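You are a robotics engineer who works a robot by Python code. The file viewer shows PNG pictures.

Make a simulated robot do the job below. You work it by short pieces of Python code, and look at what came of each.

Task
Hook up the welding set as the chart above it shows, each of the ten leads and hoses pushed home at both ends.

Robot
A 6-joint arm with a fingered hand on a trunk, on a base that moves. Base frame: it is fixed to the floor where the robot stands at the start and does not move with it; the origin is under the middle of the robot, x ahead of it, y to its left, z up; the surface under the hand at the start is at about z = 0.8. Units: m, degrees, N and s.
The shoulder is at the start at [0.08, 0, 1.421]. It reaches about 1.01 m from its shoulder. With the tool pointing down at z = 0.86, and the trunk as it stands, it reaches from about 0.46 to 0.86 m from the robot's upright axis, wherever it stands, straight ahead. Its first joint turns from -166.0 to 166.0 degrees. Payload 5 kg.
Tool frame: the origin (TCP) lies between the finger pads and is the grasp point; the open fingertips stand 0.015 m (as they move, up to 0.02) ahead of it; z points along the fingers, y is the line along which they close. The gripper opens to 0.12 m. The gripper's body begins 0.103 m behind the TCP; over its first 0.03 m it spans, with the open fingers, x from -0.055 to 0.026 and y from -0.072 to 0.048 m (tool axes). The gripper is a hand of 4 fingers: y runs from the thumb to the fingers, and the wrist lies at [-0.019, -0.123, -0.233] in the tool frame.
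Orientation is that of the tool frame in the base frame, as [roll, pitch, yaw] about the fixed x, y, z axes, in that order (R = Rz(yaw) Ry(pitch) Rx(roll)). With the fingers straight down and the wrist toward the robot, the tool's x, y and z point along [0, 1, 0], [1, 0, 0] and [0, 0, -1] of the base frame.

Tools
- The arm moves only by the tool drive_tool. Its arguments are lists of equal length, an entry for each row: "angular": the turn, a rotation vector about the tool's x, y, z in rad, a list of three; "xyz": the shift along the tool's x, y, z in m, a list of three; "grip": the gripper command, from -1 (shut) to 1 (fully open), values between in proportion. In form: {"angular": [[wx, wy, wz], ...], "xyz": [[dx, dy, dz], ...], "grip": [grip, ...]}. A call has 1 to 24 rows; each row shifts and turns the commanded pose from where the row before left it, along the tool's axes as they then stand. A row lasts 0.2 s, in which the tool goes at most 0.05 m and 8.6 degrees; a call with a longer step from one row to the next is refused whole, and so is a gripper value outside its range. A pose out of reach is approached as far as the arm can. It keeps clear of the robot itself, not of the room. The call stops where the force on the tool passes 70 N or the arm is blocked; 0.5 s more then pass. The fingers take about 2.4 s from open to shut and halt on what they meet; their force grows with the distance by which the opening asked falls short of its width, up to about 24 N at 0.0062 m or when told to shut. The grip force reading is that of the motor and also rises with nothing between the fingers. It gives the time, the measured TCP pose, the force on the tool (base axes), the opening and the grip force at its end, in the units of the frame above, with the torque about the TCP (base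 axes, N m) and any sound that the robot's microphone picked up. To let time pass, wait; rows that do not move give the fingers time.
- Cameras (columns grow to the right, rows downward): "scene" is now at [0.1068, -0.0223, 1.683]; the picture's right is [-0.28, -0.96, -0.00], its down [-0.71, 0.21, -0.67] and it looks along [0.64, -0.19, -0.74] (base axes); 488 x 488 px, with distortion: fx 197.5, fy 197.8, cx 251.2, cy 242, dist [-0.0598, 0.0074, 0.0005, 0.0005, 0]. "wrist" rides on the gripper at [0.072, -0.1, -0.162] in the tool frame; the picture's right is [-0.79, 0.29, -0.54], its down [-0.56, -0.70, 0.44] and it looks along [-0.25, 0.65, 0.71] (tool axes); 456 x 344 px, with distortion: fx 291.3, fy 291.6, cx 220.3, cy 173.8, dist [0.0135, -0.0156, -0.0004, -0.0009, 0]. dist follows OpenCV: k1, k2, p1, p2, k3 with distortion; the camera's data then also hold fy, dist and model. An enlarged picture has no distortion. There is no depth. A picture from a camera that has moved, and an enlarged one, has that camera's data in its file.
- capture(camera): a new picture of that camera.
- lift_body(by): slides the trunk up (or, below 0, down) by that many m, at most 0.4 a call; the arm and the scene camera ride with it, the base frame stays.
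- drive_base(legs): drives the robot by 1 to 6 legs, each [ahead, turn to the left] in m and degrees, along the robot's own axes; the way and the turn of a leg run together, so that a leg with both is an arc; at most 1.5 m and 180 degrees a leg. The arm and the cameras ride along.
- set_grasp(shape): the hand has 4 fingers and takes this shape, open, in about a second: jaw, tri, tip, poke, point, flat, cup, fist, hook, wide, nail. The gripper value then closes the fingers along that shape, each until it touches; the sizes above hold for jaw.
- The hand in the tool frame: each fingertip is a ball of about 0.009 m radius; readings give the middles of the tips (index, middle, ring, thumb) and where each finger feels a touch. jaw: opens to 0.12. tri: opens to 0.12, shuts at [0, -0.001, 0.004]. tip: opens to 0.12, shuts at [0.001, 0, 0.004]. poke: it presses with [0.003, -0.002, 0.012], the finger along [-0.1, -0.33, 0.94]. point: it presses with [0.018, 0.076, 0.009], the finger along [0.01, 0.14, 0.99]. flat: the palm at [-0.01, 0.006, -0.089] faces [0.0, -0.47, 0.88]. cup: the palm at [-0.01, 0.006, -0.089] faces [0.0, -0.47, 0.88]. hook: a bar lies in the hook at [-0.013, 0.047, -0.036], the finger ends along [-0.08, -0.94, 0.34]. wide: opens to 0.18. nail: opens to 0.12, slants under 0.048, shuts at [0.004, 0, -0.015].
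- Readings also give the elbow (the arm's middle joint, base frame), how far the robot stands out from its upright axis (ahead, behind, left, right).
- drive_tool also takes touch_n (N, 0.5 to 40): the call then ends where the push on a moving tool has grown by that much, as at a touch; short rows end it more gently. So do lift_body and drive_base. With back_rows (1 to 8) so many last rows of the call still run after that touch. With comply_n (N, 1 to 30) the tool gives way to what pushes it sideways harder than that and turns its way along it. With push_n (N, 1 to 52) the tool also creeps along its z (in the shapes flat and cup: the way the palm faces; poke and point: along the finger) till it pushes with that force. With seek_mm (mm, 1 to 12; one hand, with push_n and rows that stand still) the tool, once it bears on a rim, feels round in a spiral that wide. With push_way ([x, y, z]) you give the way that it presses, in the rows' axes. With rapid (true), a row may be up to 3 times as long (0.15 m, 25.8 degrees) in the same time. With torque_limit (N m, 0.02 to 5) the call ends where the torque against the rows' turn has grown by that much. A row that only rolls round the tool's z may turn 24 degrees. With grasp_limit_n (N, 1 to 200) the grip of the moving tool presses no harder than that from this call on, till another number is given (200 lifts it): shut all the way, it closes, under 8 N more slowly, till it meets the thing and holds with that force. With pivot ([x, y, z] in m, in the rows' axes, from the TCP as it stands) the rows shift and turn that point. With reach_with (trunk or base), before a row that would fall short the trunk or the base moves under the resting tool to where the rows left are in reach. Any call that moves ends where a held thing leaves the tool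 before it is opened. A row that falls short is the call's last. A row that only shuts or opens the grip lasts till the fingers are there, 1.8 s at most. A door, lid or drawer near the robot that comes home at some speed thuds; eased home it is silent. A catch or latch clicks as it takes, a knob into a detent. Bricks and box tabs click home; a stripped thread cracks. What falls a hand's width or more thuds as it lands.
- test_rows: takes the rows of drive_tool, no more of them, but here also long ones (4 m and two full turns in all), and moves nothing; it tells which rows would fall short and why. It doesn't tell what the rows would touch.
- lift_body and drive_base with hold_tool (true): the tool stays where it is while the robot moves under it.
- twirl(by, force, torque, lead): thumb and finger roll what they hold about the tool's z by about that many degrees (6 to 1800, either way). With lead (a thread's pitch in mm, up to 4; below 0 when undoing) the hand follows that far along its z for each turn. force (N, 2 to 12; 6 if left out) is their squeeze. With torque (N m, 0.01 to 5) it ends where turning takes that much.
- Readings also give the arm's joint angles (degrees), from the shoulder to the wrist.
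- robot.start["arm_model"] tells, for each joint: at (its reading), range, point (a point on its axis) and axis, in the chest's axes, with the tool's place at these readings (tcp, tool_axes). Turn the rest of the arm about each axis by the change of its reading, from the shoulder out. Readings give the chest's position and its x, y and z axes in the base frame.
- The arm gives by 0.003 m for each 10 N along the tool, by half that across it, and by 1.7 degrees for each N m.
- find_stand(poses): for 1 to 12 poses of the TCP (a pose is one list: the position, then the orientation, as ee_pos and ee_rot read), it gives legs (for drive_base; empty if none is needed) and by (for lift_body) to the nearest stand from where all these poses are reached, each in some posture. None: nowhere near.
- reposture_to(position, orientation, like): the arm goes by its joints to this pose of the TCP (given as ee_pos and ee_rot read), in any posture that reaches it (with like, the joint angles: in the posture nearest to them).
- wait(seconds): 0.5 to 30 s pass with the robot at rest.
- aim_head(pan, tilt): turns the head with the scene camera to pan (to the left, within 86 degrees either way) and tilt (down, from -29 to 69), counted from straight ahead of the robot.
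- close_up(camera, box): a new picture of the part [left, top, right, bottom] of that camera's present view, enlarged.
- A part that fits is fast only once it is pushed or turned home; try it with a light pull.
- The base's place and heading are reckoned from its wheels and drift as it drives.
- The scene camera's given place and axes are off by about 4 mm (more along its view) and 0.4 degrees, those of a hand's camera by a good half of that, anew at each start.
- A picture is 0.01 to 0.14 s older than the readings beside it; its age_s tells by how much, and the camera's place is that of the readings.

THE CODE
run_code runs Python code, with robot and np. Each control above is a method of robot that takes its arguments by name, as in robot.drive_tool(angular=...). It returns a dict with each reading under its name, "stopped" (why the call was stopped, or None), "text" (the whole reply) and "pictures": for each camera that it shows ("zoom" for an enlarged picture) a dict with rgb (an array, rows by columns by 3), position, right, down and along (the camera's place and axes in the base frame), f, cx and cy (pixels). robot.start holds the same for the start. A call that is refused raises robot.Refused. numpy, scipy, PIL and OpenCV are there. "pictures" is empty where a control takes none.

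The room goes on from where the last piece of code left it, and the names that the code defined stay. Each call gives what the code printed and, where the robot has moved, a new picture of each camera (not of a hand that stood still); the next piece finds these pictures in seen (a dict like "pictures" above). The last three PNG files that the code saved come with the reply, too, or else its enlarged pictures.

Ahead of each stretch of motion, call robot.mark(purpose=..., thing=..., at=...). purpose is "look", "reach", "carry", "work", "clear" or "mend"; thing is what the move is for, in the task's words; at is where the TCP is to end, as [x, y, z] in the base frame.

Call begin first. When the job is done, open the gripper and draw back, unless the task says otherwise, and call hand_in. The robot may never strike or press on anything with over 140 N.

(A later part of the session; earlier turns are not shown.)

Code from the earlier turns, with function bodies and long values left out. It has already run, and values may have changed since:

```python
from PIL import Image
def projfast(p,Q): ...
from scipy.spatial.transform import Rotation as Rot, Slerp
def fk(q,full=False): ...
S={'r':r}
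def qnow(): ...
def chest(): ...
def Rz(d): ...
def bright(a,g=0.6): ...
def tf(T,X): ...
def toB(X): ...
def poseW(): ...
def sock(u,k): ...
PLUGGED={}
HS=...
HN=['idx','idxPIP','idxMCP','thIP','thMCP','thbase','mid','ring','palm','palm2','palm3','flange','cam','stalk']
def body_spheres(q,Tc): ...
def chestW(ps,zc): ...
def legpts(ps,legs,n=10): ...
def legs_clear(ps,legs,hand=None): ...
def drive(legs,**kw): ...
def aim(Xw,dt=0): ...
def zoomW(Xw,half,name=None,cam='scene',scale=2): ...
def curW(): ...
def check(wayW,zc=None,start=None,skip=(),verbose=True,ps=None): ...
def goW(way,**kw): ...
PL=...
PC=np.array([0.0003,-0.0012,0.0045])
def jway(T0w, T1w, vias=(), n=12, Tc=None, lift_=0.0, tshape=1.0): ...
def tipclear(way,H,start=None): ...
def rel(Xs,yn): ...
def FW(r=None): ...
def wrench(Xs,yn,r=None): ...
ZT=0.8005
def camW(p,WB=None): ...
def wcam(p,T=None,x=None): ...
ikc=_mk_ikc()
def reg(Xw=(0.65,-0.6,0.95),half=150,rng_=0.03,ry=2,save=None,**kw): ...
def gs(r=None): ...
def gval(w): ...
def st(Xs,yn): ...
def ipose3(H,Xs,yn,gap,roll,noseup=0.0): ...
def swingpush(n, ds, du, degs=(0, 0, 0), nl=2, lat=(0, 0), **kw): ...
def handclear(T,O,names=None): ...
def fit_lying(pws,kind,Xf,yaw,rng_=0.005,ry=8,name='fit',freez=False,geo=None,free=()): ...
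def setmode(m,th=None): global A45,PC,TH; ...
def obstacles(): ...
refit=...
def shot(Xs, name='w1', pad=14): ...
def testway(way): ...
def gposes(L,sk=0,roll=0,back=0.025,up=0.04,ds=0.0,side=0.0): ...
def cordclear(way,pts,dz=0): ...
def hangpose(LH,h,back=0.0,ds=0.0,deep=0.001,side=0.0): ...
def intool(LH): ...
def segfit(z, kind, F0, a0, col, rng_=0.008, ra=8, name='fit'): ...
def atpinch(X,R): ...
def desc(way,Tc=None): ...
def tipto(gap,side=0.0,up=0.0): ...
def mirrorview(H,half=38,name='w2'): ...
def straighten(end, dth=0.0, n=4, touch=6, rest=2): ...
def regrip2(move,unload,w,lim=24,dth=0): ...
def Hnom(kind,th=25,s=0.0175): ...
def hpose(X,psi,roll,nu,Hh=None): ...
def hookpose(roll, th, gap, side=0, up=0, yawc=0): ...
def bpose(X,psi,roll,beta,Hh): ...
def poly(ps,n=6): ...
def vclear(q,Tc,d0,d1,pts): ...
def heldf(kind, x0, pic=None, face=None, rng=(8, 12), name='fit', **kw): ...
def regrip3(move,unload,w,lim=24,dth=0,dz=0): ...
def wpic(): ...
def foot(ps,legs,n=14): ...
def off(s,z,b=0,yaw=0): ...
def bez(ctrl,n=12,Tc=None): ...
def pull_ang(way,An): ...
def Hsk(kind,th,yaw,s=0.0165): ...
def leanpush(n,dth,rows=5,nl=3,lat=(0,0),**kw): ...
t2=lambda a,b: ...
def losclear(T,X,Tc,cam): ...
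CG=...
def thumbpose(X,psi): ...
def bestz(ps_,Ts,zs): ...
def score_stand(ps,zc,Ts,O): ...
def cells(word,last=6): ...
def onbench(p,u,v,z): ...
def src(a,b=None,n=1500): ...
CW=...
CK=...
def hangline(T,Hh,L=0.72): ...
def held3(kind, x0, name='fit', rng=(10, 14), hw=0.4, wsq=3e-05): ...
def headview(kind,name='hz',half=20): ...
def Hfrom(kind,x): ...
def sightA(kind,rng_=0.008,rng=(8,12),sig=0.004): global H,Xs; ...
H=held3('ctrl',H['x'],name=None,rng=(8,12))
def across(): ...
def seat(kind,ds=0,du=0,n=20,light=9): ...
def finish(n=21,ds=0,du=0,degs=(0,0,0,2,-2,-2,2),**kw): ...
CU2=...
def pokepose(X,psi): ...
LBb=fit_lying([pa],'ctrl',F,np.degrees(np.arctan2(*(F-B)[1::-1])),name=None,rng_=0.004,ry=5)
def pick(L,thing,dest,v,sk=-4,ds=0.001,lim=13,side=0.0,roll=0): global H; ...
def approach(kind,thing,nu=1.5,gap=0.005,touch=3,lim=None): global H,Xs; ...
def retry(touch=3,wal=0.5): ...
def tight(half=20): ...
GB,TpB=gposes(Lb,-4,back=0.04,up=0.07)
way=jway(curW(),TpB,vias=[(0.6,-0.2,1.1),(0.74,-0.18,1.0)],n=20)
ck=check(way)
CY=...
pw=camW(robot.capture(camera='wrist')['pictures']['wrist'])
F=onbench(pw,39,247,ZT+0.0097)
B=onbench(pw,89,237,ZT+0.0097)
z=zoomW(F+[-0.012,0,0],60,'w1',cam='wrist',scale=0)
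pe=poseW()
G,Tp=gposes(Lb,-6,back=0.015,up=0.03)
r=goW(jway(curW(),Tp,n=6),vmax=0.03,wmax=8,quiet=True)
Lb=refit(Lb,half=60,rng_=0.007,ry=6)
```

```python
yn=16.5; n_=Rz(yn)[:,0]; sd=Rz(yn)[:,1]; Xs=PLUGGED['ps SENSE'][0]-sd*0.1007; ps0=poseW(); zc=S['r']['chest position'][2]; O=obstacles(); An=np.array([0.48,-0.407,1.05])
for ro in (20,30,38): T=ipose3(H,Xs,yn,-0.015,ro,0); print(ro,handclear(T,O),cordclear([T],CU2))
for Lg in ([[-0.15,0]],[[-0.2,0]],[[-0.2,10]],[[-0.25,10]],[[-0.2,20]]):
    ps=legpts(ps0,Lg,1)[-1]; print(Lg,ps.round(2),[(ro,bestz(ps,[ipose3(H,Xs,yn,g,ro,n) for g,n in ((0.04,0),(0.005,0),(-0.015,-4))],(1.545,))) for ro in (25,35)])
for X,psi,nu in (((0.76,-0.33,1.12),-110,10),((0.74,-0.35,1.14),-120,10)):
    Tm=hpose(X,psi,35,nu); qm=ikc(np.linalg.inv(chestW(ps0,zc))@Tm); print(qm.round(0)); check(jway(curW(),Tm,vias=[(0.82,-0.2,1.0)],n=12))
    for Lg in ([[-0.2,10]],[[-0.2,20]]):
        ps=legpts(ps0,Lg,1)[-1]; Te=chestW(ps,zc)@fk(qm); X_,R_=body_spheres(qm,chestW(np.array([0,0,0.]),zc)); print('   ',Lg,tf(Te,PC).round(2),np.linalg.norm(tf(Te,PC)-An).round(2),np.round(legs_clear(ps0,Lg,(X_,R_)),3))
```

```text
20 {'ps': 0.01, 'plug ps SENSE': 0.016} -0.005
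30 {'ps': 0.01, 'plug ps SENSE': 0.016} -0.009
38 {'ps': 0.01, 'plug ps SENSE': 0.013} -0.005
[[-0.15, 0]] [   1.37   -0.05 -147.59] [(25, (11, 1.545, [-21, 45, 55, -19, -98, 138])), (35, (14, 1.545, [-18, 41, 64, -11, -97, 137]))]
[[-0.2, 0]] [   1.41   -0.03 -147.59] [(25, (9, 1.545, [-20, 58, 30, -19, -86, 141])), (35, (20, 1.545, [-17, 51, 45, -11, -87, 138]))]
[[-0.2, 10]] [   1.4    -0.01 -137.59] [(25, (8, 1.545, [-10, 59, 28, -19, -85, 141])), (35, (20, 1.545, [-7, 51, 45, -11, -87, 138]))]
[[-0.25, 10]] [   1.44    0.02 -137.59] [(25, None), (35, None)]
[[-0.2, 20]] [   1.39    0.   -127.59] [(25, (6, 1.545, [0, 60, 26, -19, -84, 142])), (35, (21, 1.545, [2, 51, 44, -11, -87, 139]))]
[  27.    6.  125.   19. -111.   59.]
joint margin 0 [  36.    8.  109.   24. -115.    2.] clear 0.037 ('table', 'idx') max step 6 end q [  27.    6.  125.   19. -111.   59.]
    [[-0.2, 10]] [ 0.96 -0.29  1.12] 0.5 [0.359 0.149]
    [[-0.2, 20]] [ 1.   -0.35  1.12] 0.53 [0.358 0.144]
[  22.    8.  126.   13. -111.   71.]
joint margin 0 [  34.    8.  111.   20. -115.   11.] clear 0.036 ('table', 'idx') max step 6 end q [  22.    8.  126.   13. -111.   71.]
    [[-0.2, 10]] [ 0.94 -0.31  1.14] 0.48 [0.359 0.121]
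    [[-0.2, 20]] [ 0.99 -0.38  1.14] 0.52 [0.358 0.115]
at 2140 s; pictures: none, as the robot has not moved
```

```python
T=ipose3(H,Xs,yn,-0.015,30,0); D=np.linalg.norm(tf(T,HS[:,:3])[:,None]-CU2[None],axis=2).min(1)-HS[:,3]-0.003; print(HN[D.argmin()],D.min().round(3))
q0=qnow(); qm=np.array([24,12,116,12,-103,62.]); way=bez([q0,[40,10,88,26,-106,-55],[32,12,108,18,-104,10],qm],20); desc(way[1::3]); ck=check(way); cc=cordclear(way,CU2); print(cc); pull_ang(way[::3],An)
Lg=[[-0.17,7]]; ps=legpts(ps0,Lg,1)[-1]; X_,R_=body_spheres(qm,chestW(np.array([0,0,0.]),zc)); lc=legs_clear(ps0,Lg,(X_,R_)); print(lc); desc([chestW(ps,zc)@fk(qm)],chestW(ps,zc))
if ck and ck[0]>3 and ck[1]>0.02 and cc>0.015 and lc[1]>0.03 and testway(way):
    robot.mark(purpose='carry',thing='yellow lead to power source FUME',at=toB(T[:3,3]).tolist())
    r=goW(way,vmax=0.03,wmax=8,quiet=True,grasp_limit_n=14); print(r['stopped']); gs(); drive(Lg); gs(); aim((0.78,-0.55,1.0)); reg((0.68,-0.55,0.98),half=100,rng_=0.02,ry=2,save='reg')
    H=held3('ctrl',H['x'],rng=(8,15))
```

```text
idxPIP 0.024
  pinch [ 0.84 -0.21  0.86] nose yaw 3 up -1 U up -83 [41, 10, 73, 29, -105, -87]
  pinch [ 0.81 -0.22  0.91] nose yaw -15 up 0 U up -74 [40, 10, 83, 26, -105, -63]
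  pinch [ 0.78 -0.23  0.96] nose yaw -35 up -1 U up -67 [37, 11, 91, 24, -105, -39]
  pinch [ 0.75 -0.26  1.  ] nose yaw -57 up -2 U up -65 [34, 11, 99, 21, -105, -13]
  pinch [ 0.72 -0.29  1.05] nose yaw -79 up -1 U up -65 [31, 12, 106, 18, -104, 13]
  pinch [ 0.7  -0.32  1.09] nose yaw -100 up 3 U up -64 [28, 12, 112, 15, -104, 38]
  pinch [ 0.68 -0.34  1.12] nose yaw -121 up 9 U up -60 [24, 12, 116, 12, -103, 62]
joint margin 10 [  42.    9.   69.   30. -105.  -98.] clear 0.035 ('table', 'idx') max step 6 end q [  24.   12.  116.   12. -103.   62.]
0.082
0.47 30 | 0.42 43 | 0.37 60 | 0.32 79 | 0.28 99 | 0.25 117 | 0.23 129 | 
(np.float64(0.3564255649393497), np.float64(0.1341267863005969))
  pinch [ 0.85 -0.31  1.12] nose yaw -114 up 9 U up -60 [24, 12, 116, 12, -103, 62]
every row is in reach
None
  grip 2143.9 0.0116 6.6 [0.0046, 0.014, -0.0139] [0.0037, -0.0186, -0.0174] ([0.0046, 0.008, -0.0138], [0.0032, -0.0112, -0.0153])
stopped: None | time_s: 2146.1 | ee_pos: [1.3481, 0.1841, 1.1067] | force: [0.1, -0.3, -0.6] | robot x, y, heading: [1.9279, 0.0164, 175.4]
  W [   1.3879   -0.0312 -140.7886]
  grip 2146.1 0.0116 6.4 [0.0046, 0.014, -0.0139] [0.004, -0.019, -0.0156] ([0.0046, 0.0086, -0.0133], [0.004, -0.0112, -0.0158])
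register [0.0035 0.0018 0.1881] score 0.653
  at [   1.3912   -0.0292 -140.6005]
held3 [-0.1 -1.5 20.4 -2.3 -0.8] score 0.76 tip [ 0.0366 -0.0026 -0.0007] next [(0.76, -2, -1), (0.76, -2, -1), (0.76, -2, -1), (0.76, -2, -1), (0.76, -2, -1), (0.75, -5, 3), (0.75, -5, 3)]
at 2147 s; pictures: scene, wrist, reg.png, fit.png
```

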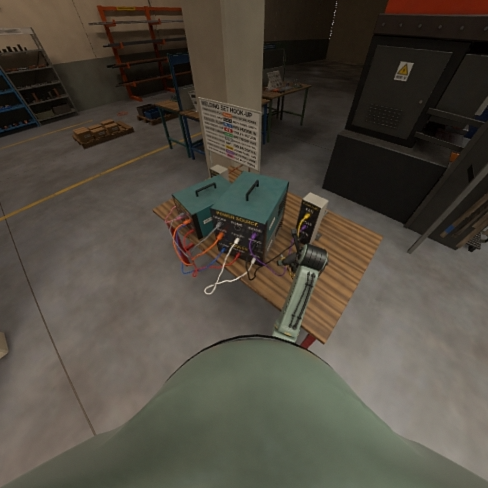

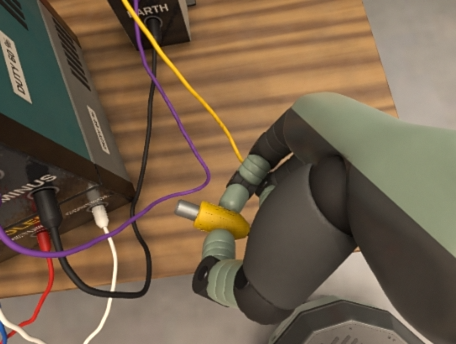

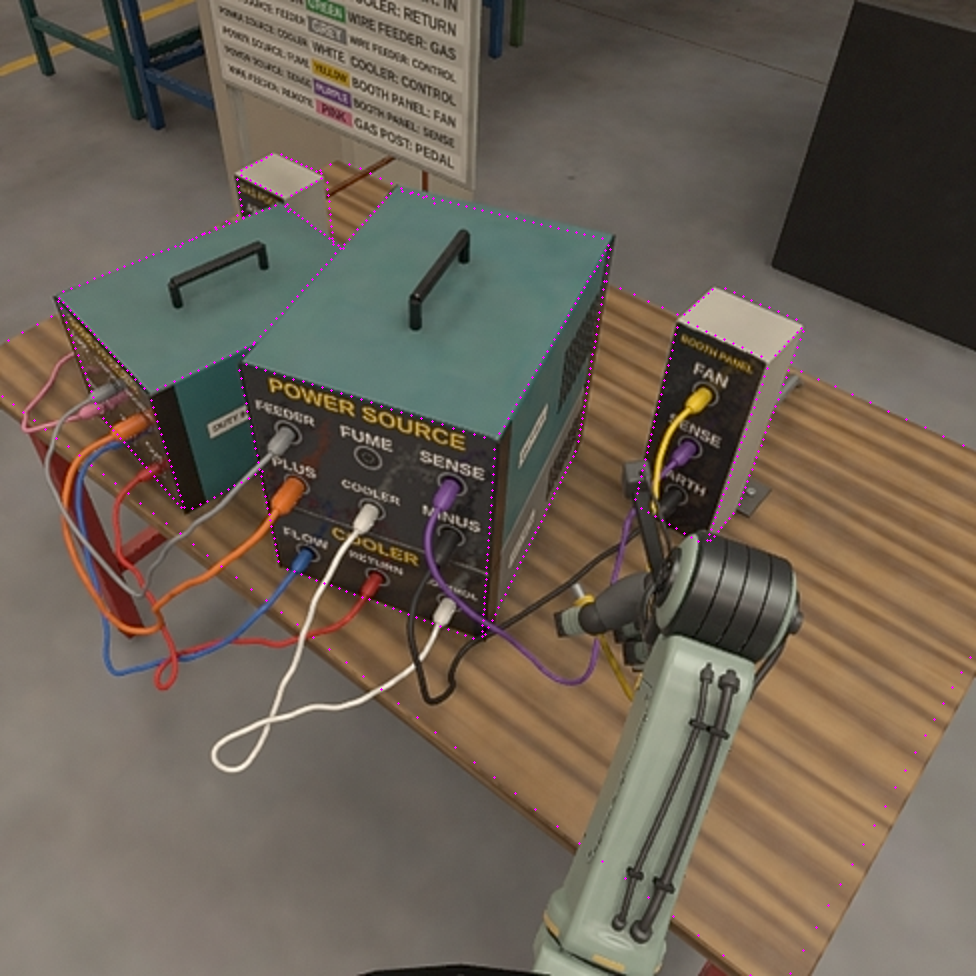

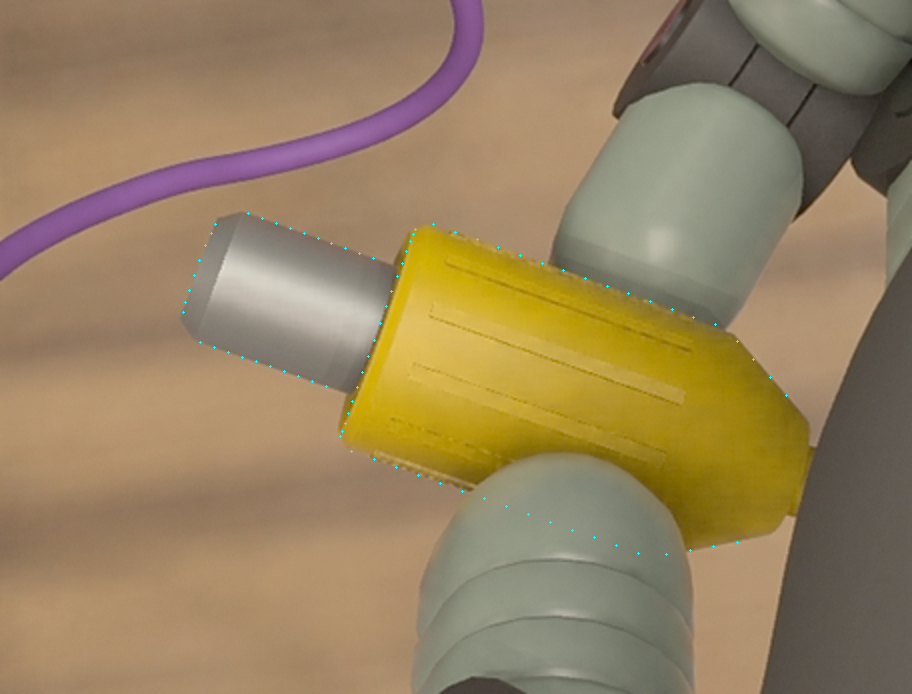

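```python
S['roll']=32; Xs=PLUGGED['ps SENSE'][0]-sd*0.1007; Tg=ipose3(H,Xs,yn,0.04,32,1); way=jway(curW(),Tg,vias=[(0.94,-0.44,1.16),(0.95,-0.58,1.13)],n=14); ck=check(way); tipclear(way,H); cc=cordclear(way,np.vstack([CU2,CW,CK,CG])); print(cc); ok=testway(way); X0=Xs.copy()
if ck and ck[0]>3 and ck[1]>0.012 and ok and cc>0.005:
    r=goW(way,vmax=0.03,wmax=6,quiet=True); print(r['stopped'],r['time_s']); gs(); FW(r)
    sightA('ctrl',rng_=0.01,rng=(10,15)); print('  off model',(Rz(-yn)@(Xs-X0)*1000).round(1)); Xs1=Xs.copy(); z=zoomW((0.82,-0.52,1.0),45,'a2',scale=2)
    z=zoomW(tf(curW(),H['F']),36,cam='wrist'); Image.fromarray(bright(z['rgb'],0.6)).resize((1368,1032),Image.BICUBIC).save('z.png')
```

```text
joint margin 1 [  -3.   21.  111.   -4. -114.  104.] clear 0.030 ('plug ps SENSE', 'idxPIP') max step 6 end q [-15.  37.  70. -16. -99. 139.]
tip clear 0.040 ps 36 / 37
0.043
every row is in reach
at 2147 s; pictures: scene, wrist
```

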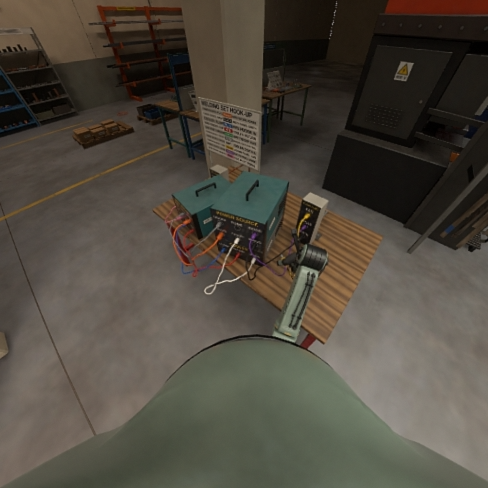

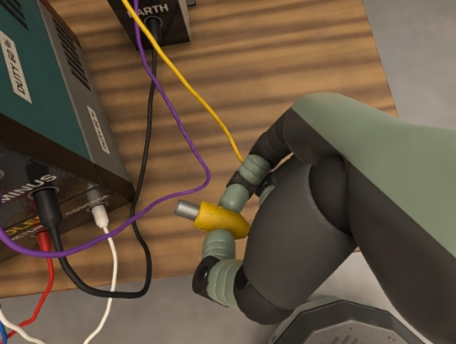

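```python
Tc=S['WB']@chest(); qg=ikc(np.linalg.inv(Tc)@Tg); way=bez([qnow(),[6,8,122,4,-100,88],[-10,22,98,-10,-103,125],qg],14); desc(way[1::2]); ck=check(way); tipclear(way,H); cc=cordclear(way,np.vstack([CU2,CW,CK,CG])); print(cc); ok=testway(way)
if ck and ck[0]>3 and ck[1]>0.012 and ok and cc>0.005:
    r=goW(way,vmax=0.03,wmax=6,quiet=True); print(r['stopped'],r['time_s']); gs(); FW(r)
    sightA('ctrl',rng_=0.01,rng=(10,15)); print('  off model',(Rz(-yn)@(Xs-X0)*1000).round(1)); Xs1=Xs.copy(); z=zoomW((0.82,-0.52,1.0),45,'a2',scale=2)
    z=zoomW(tf(curW(),H['F']),36,cam='wrist'); Image.fromarray(bright(z['rgb'],0.6)).resize((1368,1032),Image.BICUBIC).save('z.png')
```

```text
pinch [ 0.87 -0.35  1.12] nose yaw -123 up 11 U up -57 [17, 11, 117, 8, -102, 74]
  pinch [ 0.88 -0.4   1.12] nose yaw -130 up 10 U up -54 [9, 13, 114, 4, -102, 86]
  pinch [ 0.89 -0.44  1.11] nose yaw -138 up 8 U up -53 [3, 15, 109, 0, -101, 99]
  pinch [ 0.89 -0.49  1.1 ] nose yaw -146 up 6 U up -52 [-3, 20, 102, -5, -101, 111]
  pinch [ 0.88 -0.53  1.09] nose yaw -153 up 3 U up -53 [-8, 25, 92, -9, -101, 122]
  pinch [ 0.88 -0.57  1.08] nose yaw -159 up 2 U up -55 [-12, 31, 82, -13, -100, 132]
  pinch [ 0.88 -0.6   1.08] nose yaw -164 up 1 U up -58 [-15, 37, 70, -16, -99, 139]
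joint margin 12 [  23.   12.  116.   12. -103.   64.] clear 0.028 ('plug ps SENSE', 'idxPIP') max step 7 end q [-15.  37.  70. -16. -99. 139.]
tip clear 0.025 plug ps SENSE 22 / 33
0.028
every row is in reach
None 2150.2
  grip 2150.2 0.0125 6.6 [0.005, 0.0141, -0.0145] [0.0035, -0.0187, -0.017] ([0.0048, 0.008, -0.0156], [0.0044, -0.0113, -0.0173])
  F W [-0.2 -0.8 -0.2] T W [ 0.007 -0.021  0.01 ] tips [0.005, 0.0141, -0.0145] [0.0035, -0.0187, -0.017]
ring [ 0.807  -0.6241  1.0738] shift (out,side,up) mm [ 3.1  1.6 -1.3] score 0.90
ringfine [ 0.8065 -0.6241  1.0725] shift (out,side,up) [-0.4  0.2 -1.2] yaw 16.7 n 84 rms 0.12
held3 [ 0.5 -2.5 19.9 -5.  -3.4] score 0.72 tip [ 0.0355 -0.0042 -0.0004] next [(0.72, -5, -3), (0.72, -5, -3), (0.71, -7, -1), (0.71, -7, -1), (0.71, -7, -1), (0.71, -7, -1), (0.71, -7, -1)]
  th_eff 23
tip gap/side/up mm [41.3 -3.1  3.4] axis side/up deg [-3.  -0.1]
  off model [ 2.8  1.8 -2.5]
at 2150 s; pictures: scene, wrist, fit.png, a2.png, z.png
```

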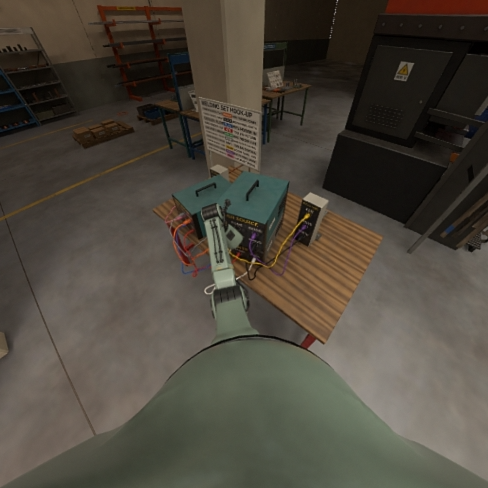

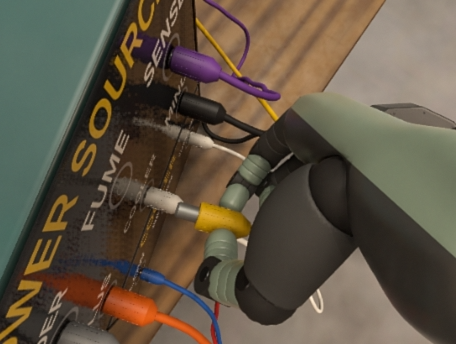

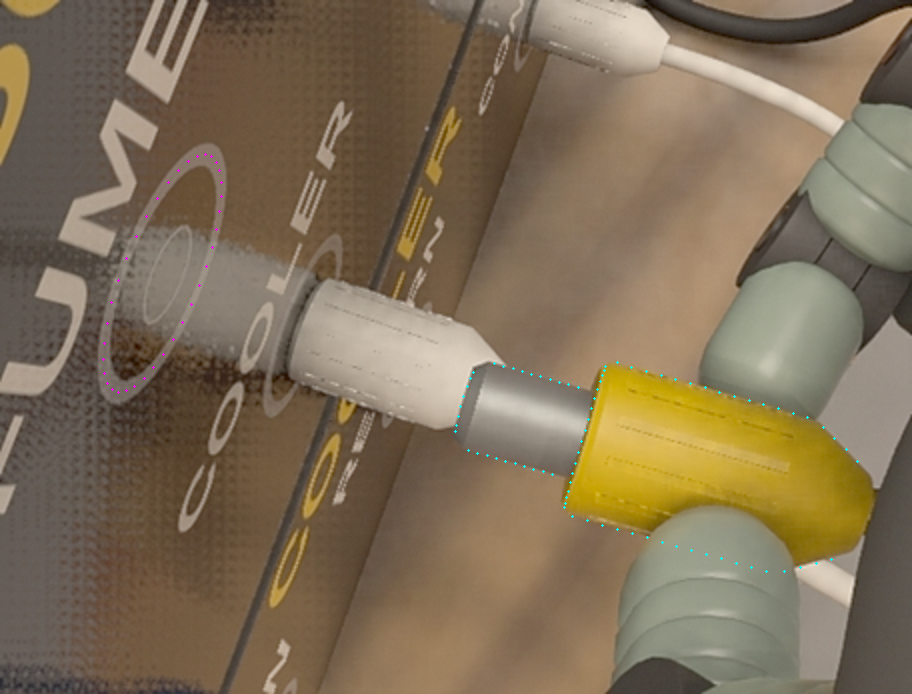

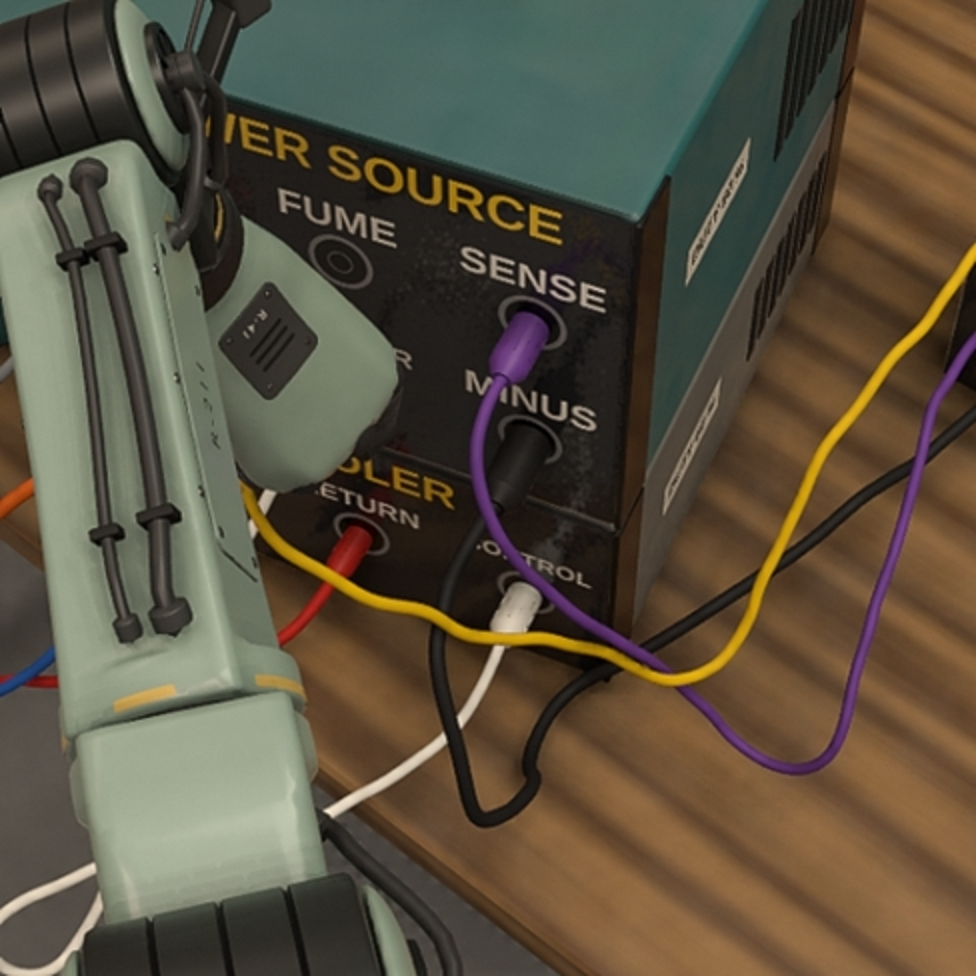

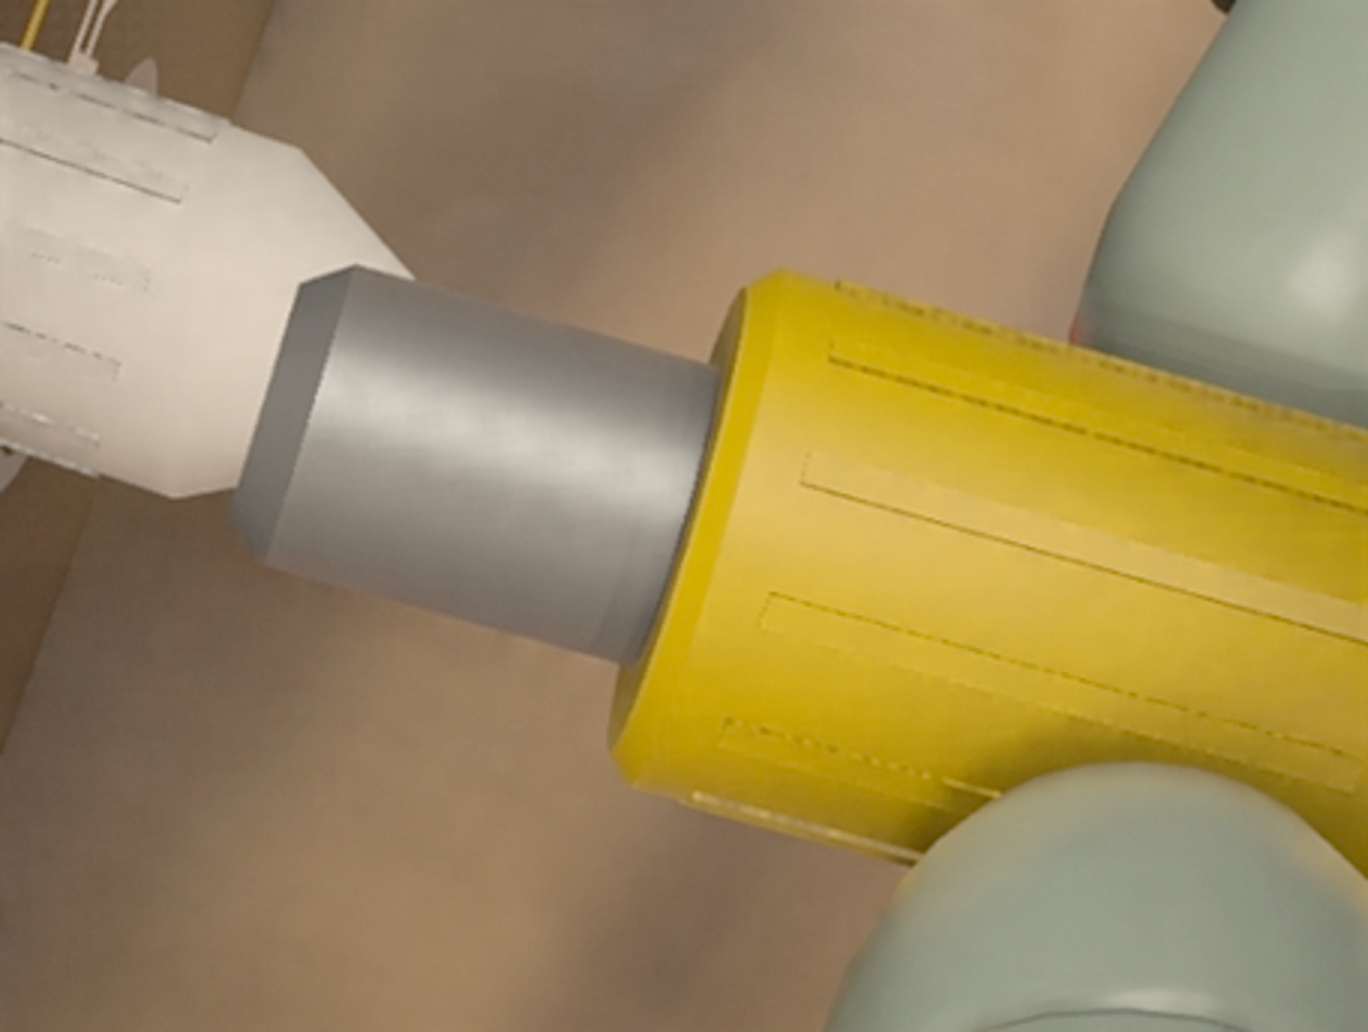

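```python
def fixtilt(H,deg,offs=0.5):
    # keep the outline, set the tilt along the line of sight from how far the front face shows
    C=wcam(shot(tf(curW(),H['F'])),np.eye(4))['position']; v=H['F']-C; D=np.linalg.norm(v); v/=D; a=H['a']; now=np.degrees(np.arcsin(-v@a)); ax=np.cross(a,-v); ax/=np.linalg.norm(ax)
    a2=Rot.from_rotvec(ax*np.radians(deg-now)).apply(a); s=H['x'][2]/1000; P0=H['F']-a*s; off=(P0-H['mid'])@v; P1=P0-v*off*offs; F=P1+a2*s
    H2=dict(H); H2.update(F=F,a=a2,tip=F+a2*PL[H['kind']]['pin']); print('face angle %.1f -> %.1f, axis depth off %.1f, tip moves'%(now,deg,off*1000),((H2['tip']-H['tip'])*1000).round(1)); return H2
H=fixtilt(H,3.0); rel(Xs,yn); Hk=dict(H)
T=ipose3(H,Xs,yn,0.004,32,1.5); ck=check([T]); print(handclear(ipose3(H,Xs,yn,-0.015,32,0),obstacles()))
if ck and ck[0]>2 and ck[1]>0.004:
    r=goW([T],vmax=0.012,wmax=4,quiet=True,nmin=3); print(r['stopped']); gs(); rel(Xs,yn); v,w,J=tight(26)
```

```text
face angle -1.8 -> 3.0, axis depth off 2.3, tip moves [ 1.1 -2.1 -3.3]
tip gap/side/up mm [41.4 -3.   7.4] axis side/up deg [-3.   4.7]
joint margin 17 [-14.  41.  64. -15. -98. 140.] clear 0.015 ('plug ps SENSE', 'idxPIP') max step 8 end q [-13.  45.  56. -14. -96. 142.]
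{'ps': 0.012, 'plug ps SENSE': 0.014}
None
  grip 2151.8 0.0126 6.5 [0.0053, 0.0142, -0.0133] [0.0035, -0.0187, -0.017] ([0.004, 0.0075, -0.0157], [0.0045, -0.0109, -0.0156])
tip gap/side/up mm [ 3.  -1.5  0.9] axis side/up deg [0.5 1.5]
px/mm along [-2.6 -0.7] across [ 11.2 -38.4] out [38.4 10.4] v [-0.  1.]
at 2152 s; pictures: scene, wrist, z.png
```

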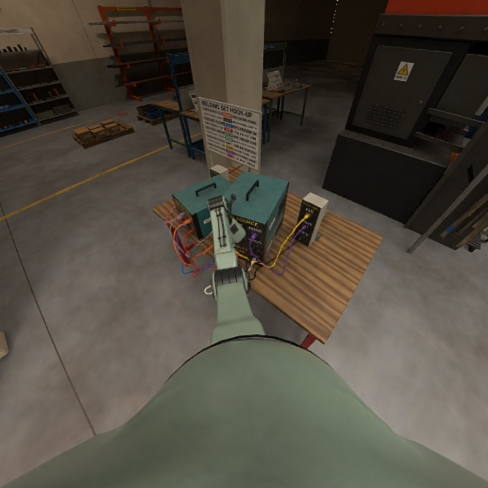

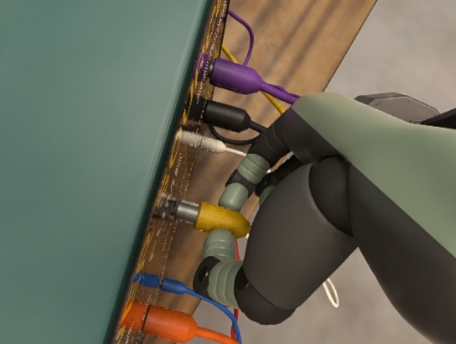

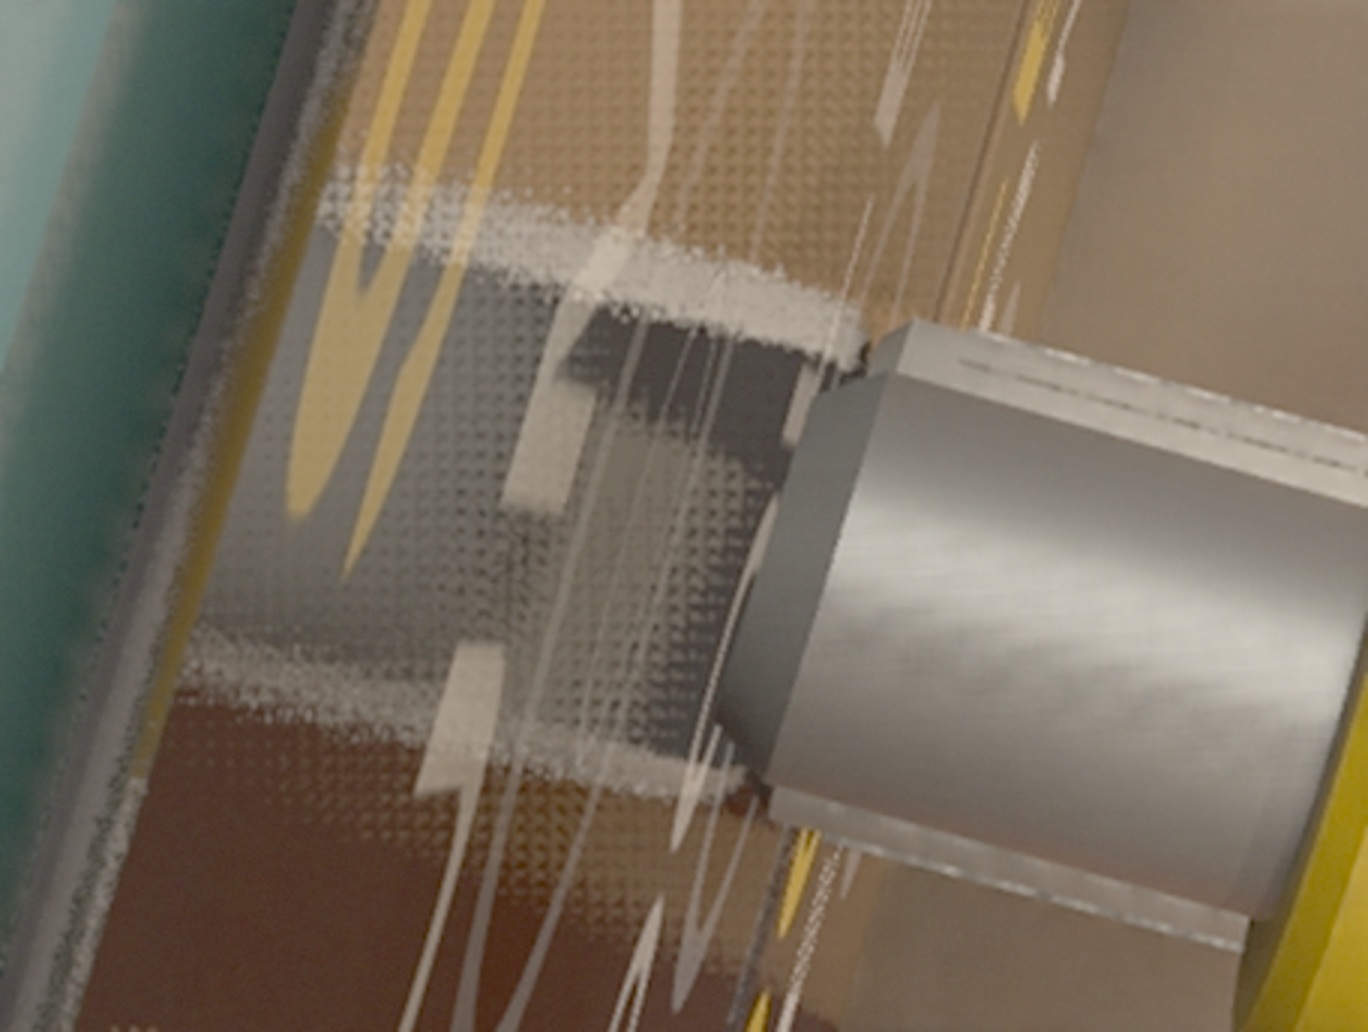

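```python
from scipy.ndimage import map_coordinates,gaussian_filter
def pinwidth(H,half=26):
    Tw=curW(); F=tf(Tw,H['F']); a=Tw[:3,:3]@H['a']; z=zoomW(F+a*0.008,half,cam='wrist'); p=camW(z); im=gaussian_filter(z['rgb'].astype(float),(0.7,0.7,0)); v=F-p['position']; v/=np.linalg.norm(v); b=np.cross(v,a); b/=np.linalg.norm(b); pr=PL[H['kind']]['pr']; out=[]
    for s in np.linspace(0.004,0.012,9):
        e=[]
        for sg in (1,-1):
            ts=np.linspace(pr-0.001,pr+0.001,81)*sg; uv=projfast(p,F+a*s+np.outer(ts,b)); c=np.stack([map_coordinates(im[:,:,k],[uv[:,1],uv[:,0]],order=1) for k in range(3)],1); g=np.linalg.norm(np.gradient(c,axis=0),axis=1); i=g[3:-3].argmax()+3; k=slice(max(0,i-6),i+7); e.append((ts[k]*g[k]**2).sum()/(g[k]**2).sum())
        out.append([e[0]-e[1],(e[0]+e[1])/2])
    out=np.array(out)*1000; D=np.linalg.norm(F+a*0.008-p['position']); wd=np.median(out[:,0]); print('pin width %.2f sd %.2f mid %.2f dist %.3f'%(wd,out[:,0].std(),np.median(out[:,1]),D)); return wd,D
wd,D=pinwidth(H); al=(wd/10.95-1)*D; t=rel(Xs,yn); print('size cue: pin nearer than model by %.1f mm'%(al*1000))
e=t[1:]@v+np.clip(al,-0.004,0.004)*0.6; c=-v*e+w*0.0002; M=curW()[:3,:3].T@Rz(yn); print(c)
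robot.mark(purpose='work',thing='yellow plug into power source FUME',at=toB(ipose3(H,Xs,yn,-0.015,32,0)[:3,3]).tolist())
rows=[M@np.r_[0,c],M@[-0.0045,0,0],M@[-0.004,0,0],np.zeros(3)]
r=robot.drive_tool(angular=[[0,0,0]]*4,xyz=[x.tolist() for x in rows],grip=[-1]*4,touch_n=3.5); S['r']=r; print(r['stopped'] and r['stopped'][:20]); st(Xs,yn); rel(Xs,yn); v,w,J=tight(26)
```

```text
pin width 11.84 sd 0.41 mid -0.48 dist 0.195
tip gap/side/up mm [ 3.  -0.5 -0.1] axis side/up deg [0.8 1.6]
size cue: pin nearer than model by 15.8 mm
[ 0.0002 -0.0023]
stopped in row 4: th
  F(out,side,up) [-0.5 -0.1  0.4] M [ 0.034  0.029 -0.008] pinch [32.7  0.4 -4.4] camgap 0.008 heard None
tip gap/side/up mm [-2.4 -0.6 -3.6] axis side/up deg [0.5 1.5]
px/mm along [-1.7 -0.5] across [ 11.3 -39.5] out [39.4 10.6] v [-0.  1.]
at 2153 s; pictures: scene, wrist, z.png
```

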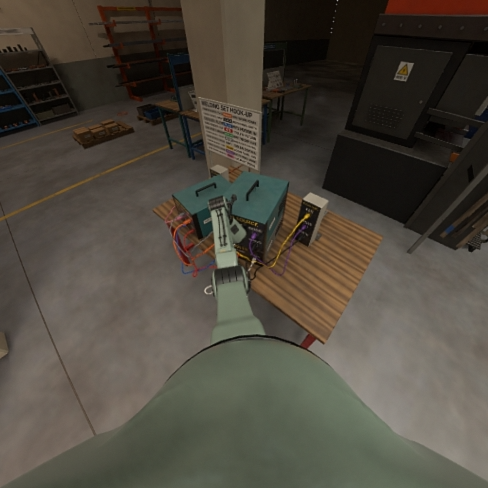

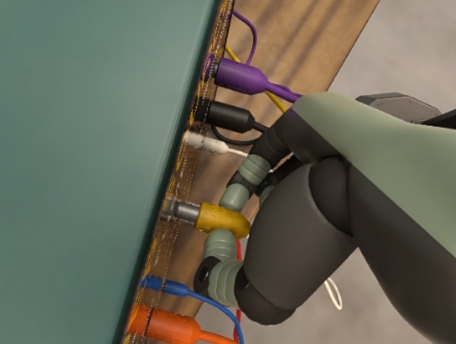

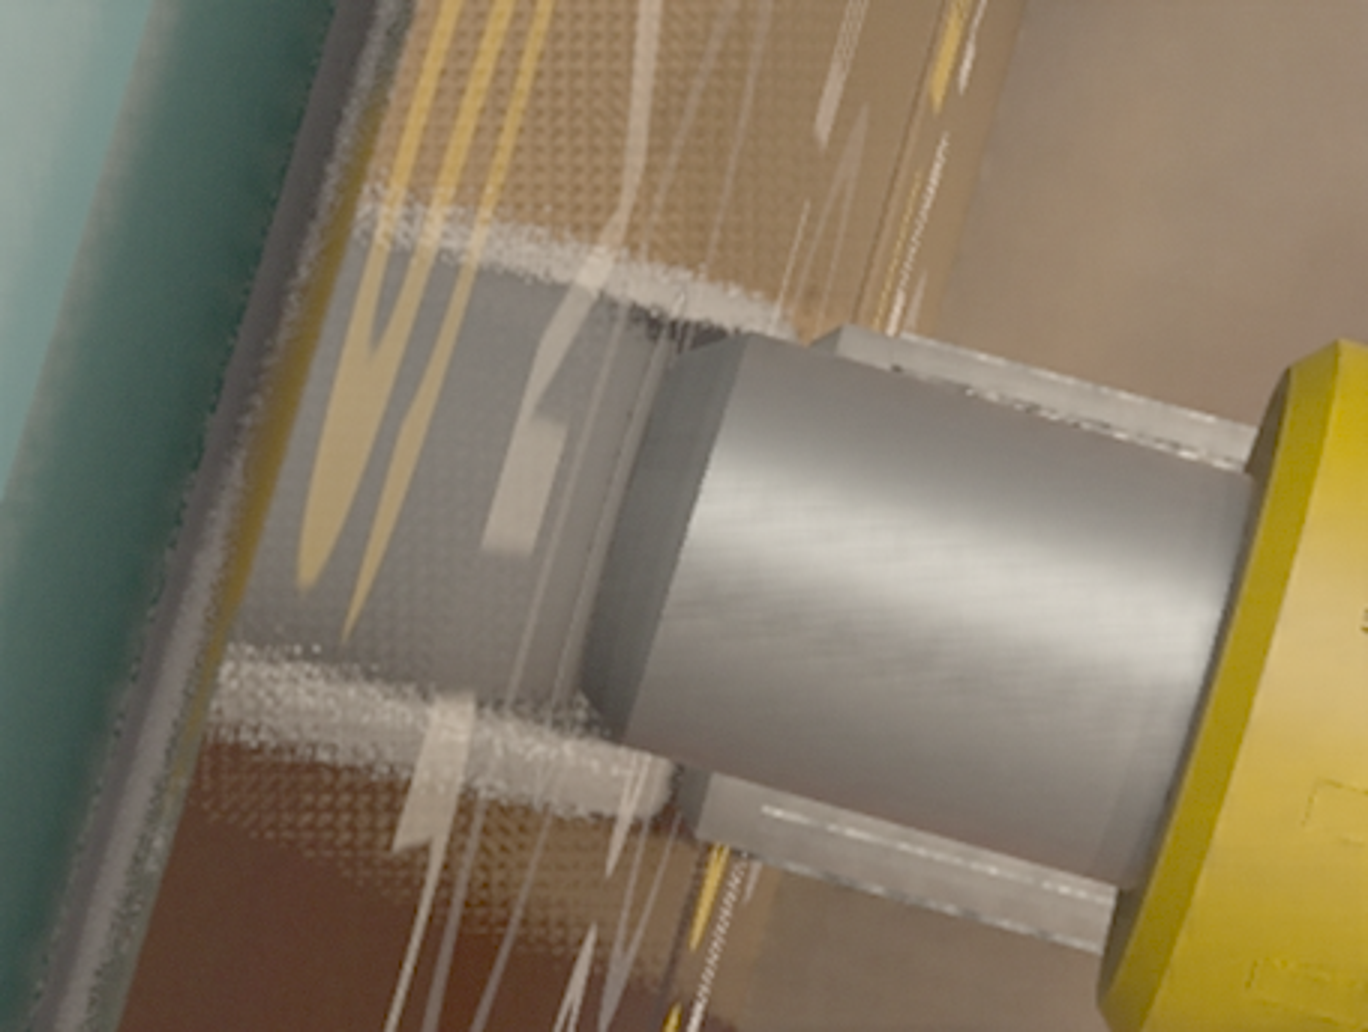

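```python
c=v*0.0042+w*0.0003; M=curW()[:3,:3].T@Rz(yn)
rows=[M@np.r_[0.002,c*0.2],M@np.r_[0,c*0.8],np.zeros(3),M@[-0.004,0,0],M@[-0.004,0,0],np.zeros(3)]
r=robot.drive_tool(angular=[[0,0,0]]*6,xyz=[x.tolist() for x in rows],grip=[-1]*6,touch_n=3.5); S['r']=r; print(r['stopped'] and r['stopped'][:20]); st(Xs,yn); t=rel(Xs,yn); gs(); v,w,J=tight(26)
```

```text
stopped in row 6: th
  F(out,side,up) [1.9 0.2 0.6] M [-0.002  0.022  0.038] pinch [30.6  0.9  0.2] camgap 0.007 heard None
tip gap/side/up mm [-4.8  0.8  0.7] axis side/up deg [0.8 1.7]
  grip 2155.3 0.0123 14.3 [0.005, 0.0136, -0.0146] [0.0035, -0.0187, -0.017] ([0.0033, 0.0081, -0.0155], [0.0042, -0.0112, -0.0167])
px/mm along [-0.9 -0.2] across [ 11.  -38.7] out [38.6 10.4] v [-0.  1.]
at 2155 s; pictures: scene, wrist, z.png
```

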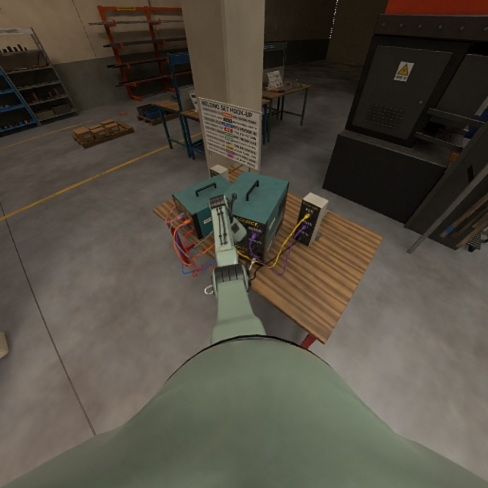

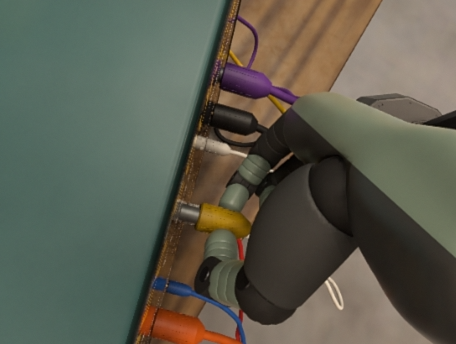

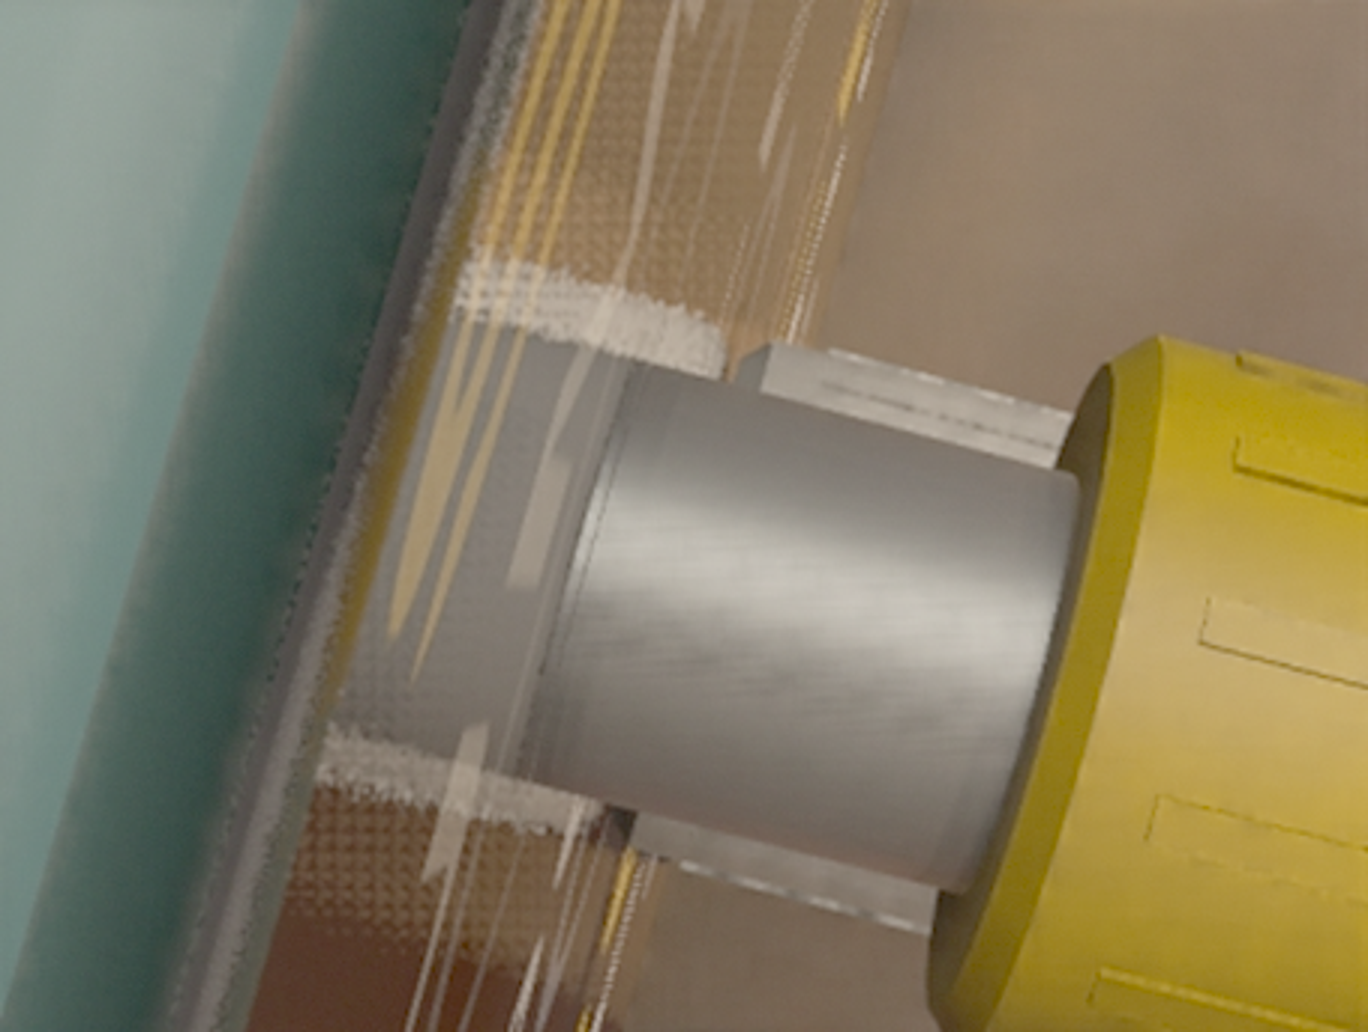

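```python
r=swingpush(10,-2,3,degs=(0,0,2,-2,0),nl=3,lat=(0.4,0)); gs()
r=robot.drive_tool(angular=[[0,0,0]]*2,xyz=[[0,0,0]]*2,grip=[-1]*2,grasp_limit_n=21); S['r']=r; gs(); st(Xs,yn); F,M=wrench(Xs,yn)
if r['fingertips'][0][0]<0.009 and np.abs(M[1:]).max()<0.15: r=finish(19,-1,0.7)
else: v,w,J=tight(34)
```

```text
None 2156.6
  F(out,side,up) [ 2.8  0.4 -0.2] M [0.02  0.007 0.062] pinch [25.5 -0.6  0.9] camgap -0.009 heard None
  grip 2156.6 0.0123 13.8 [0.005, 0.0136, -0.0146] [0.0015, -0.0194, -0.0173] ([0.0038, 0.0077, -0.0148], [0.0037, -0.0107, -0.0164])
  grip 2157.1 0.0119 21.3 [0.0062, 0.0131, -0.0146] [0.0033, -0.0176, -0.0171] ([0.0035, 0.0084, -0.0159], [0.0045, -0.011, -0.0169])
  F(out,side,up) [ 3.8 -0.5  0.6] M [-0.017  0.011  0.091] pinch [24.3 -0.8  1.9] camgap -0.010 heard None
   None 2158.9
  F(out,side,up) [11.5 -0.1  1.6] M [0.001 0.039 0.103] pinch [17.4 -0.8  1.7] camgap -0.019 heard snap
  grip 2158.9 0.0122 20.3 [0.0046, 0.0139, -0.0156] [0.0025, -0.0173, -0.0175] ([0.0036, 0.0083, -0.0148], [0.0041, -0.0116, -0.0159])
   None 2159.8 TCP W [ 0.8257 -0.6256  1.0603] {}
  F W [-3.3 -3.8  1.2] T W [0.043 0.013 0.19 ] tips [0.0049, 0.0125, -0.0154] [0.0035, -0.0178, -0.0163]
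pull 4.2 N, pinch moved 0.7 mm None
  F(out,side,up) [-4.2 -2.7  1.2] M [0.003 0.031 0.112] pinch [18.1 -0.6  2. ] camgap -0.017 heard None
{'ps': 0.008, 'plug ps SENSE': 0.015}
at 2160 s; pictures: scene, wrist, z.png
```

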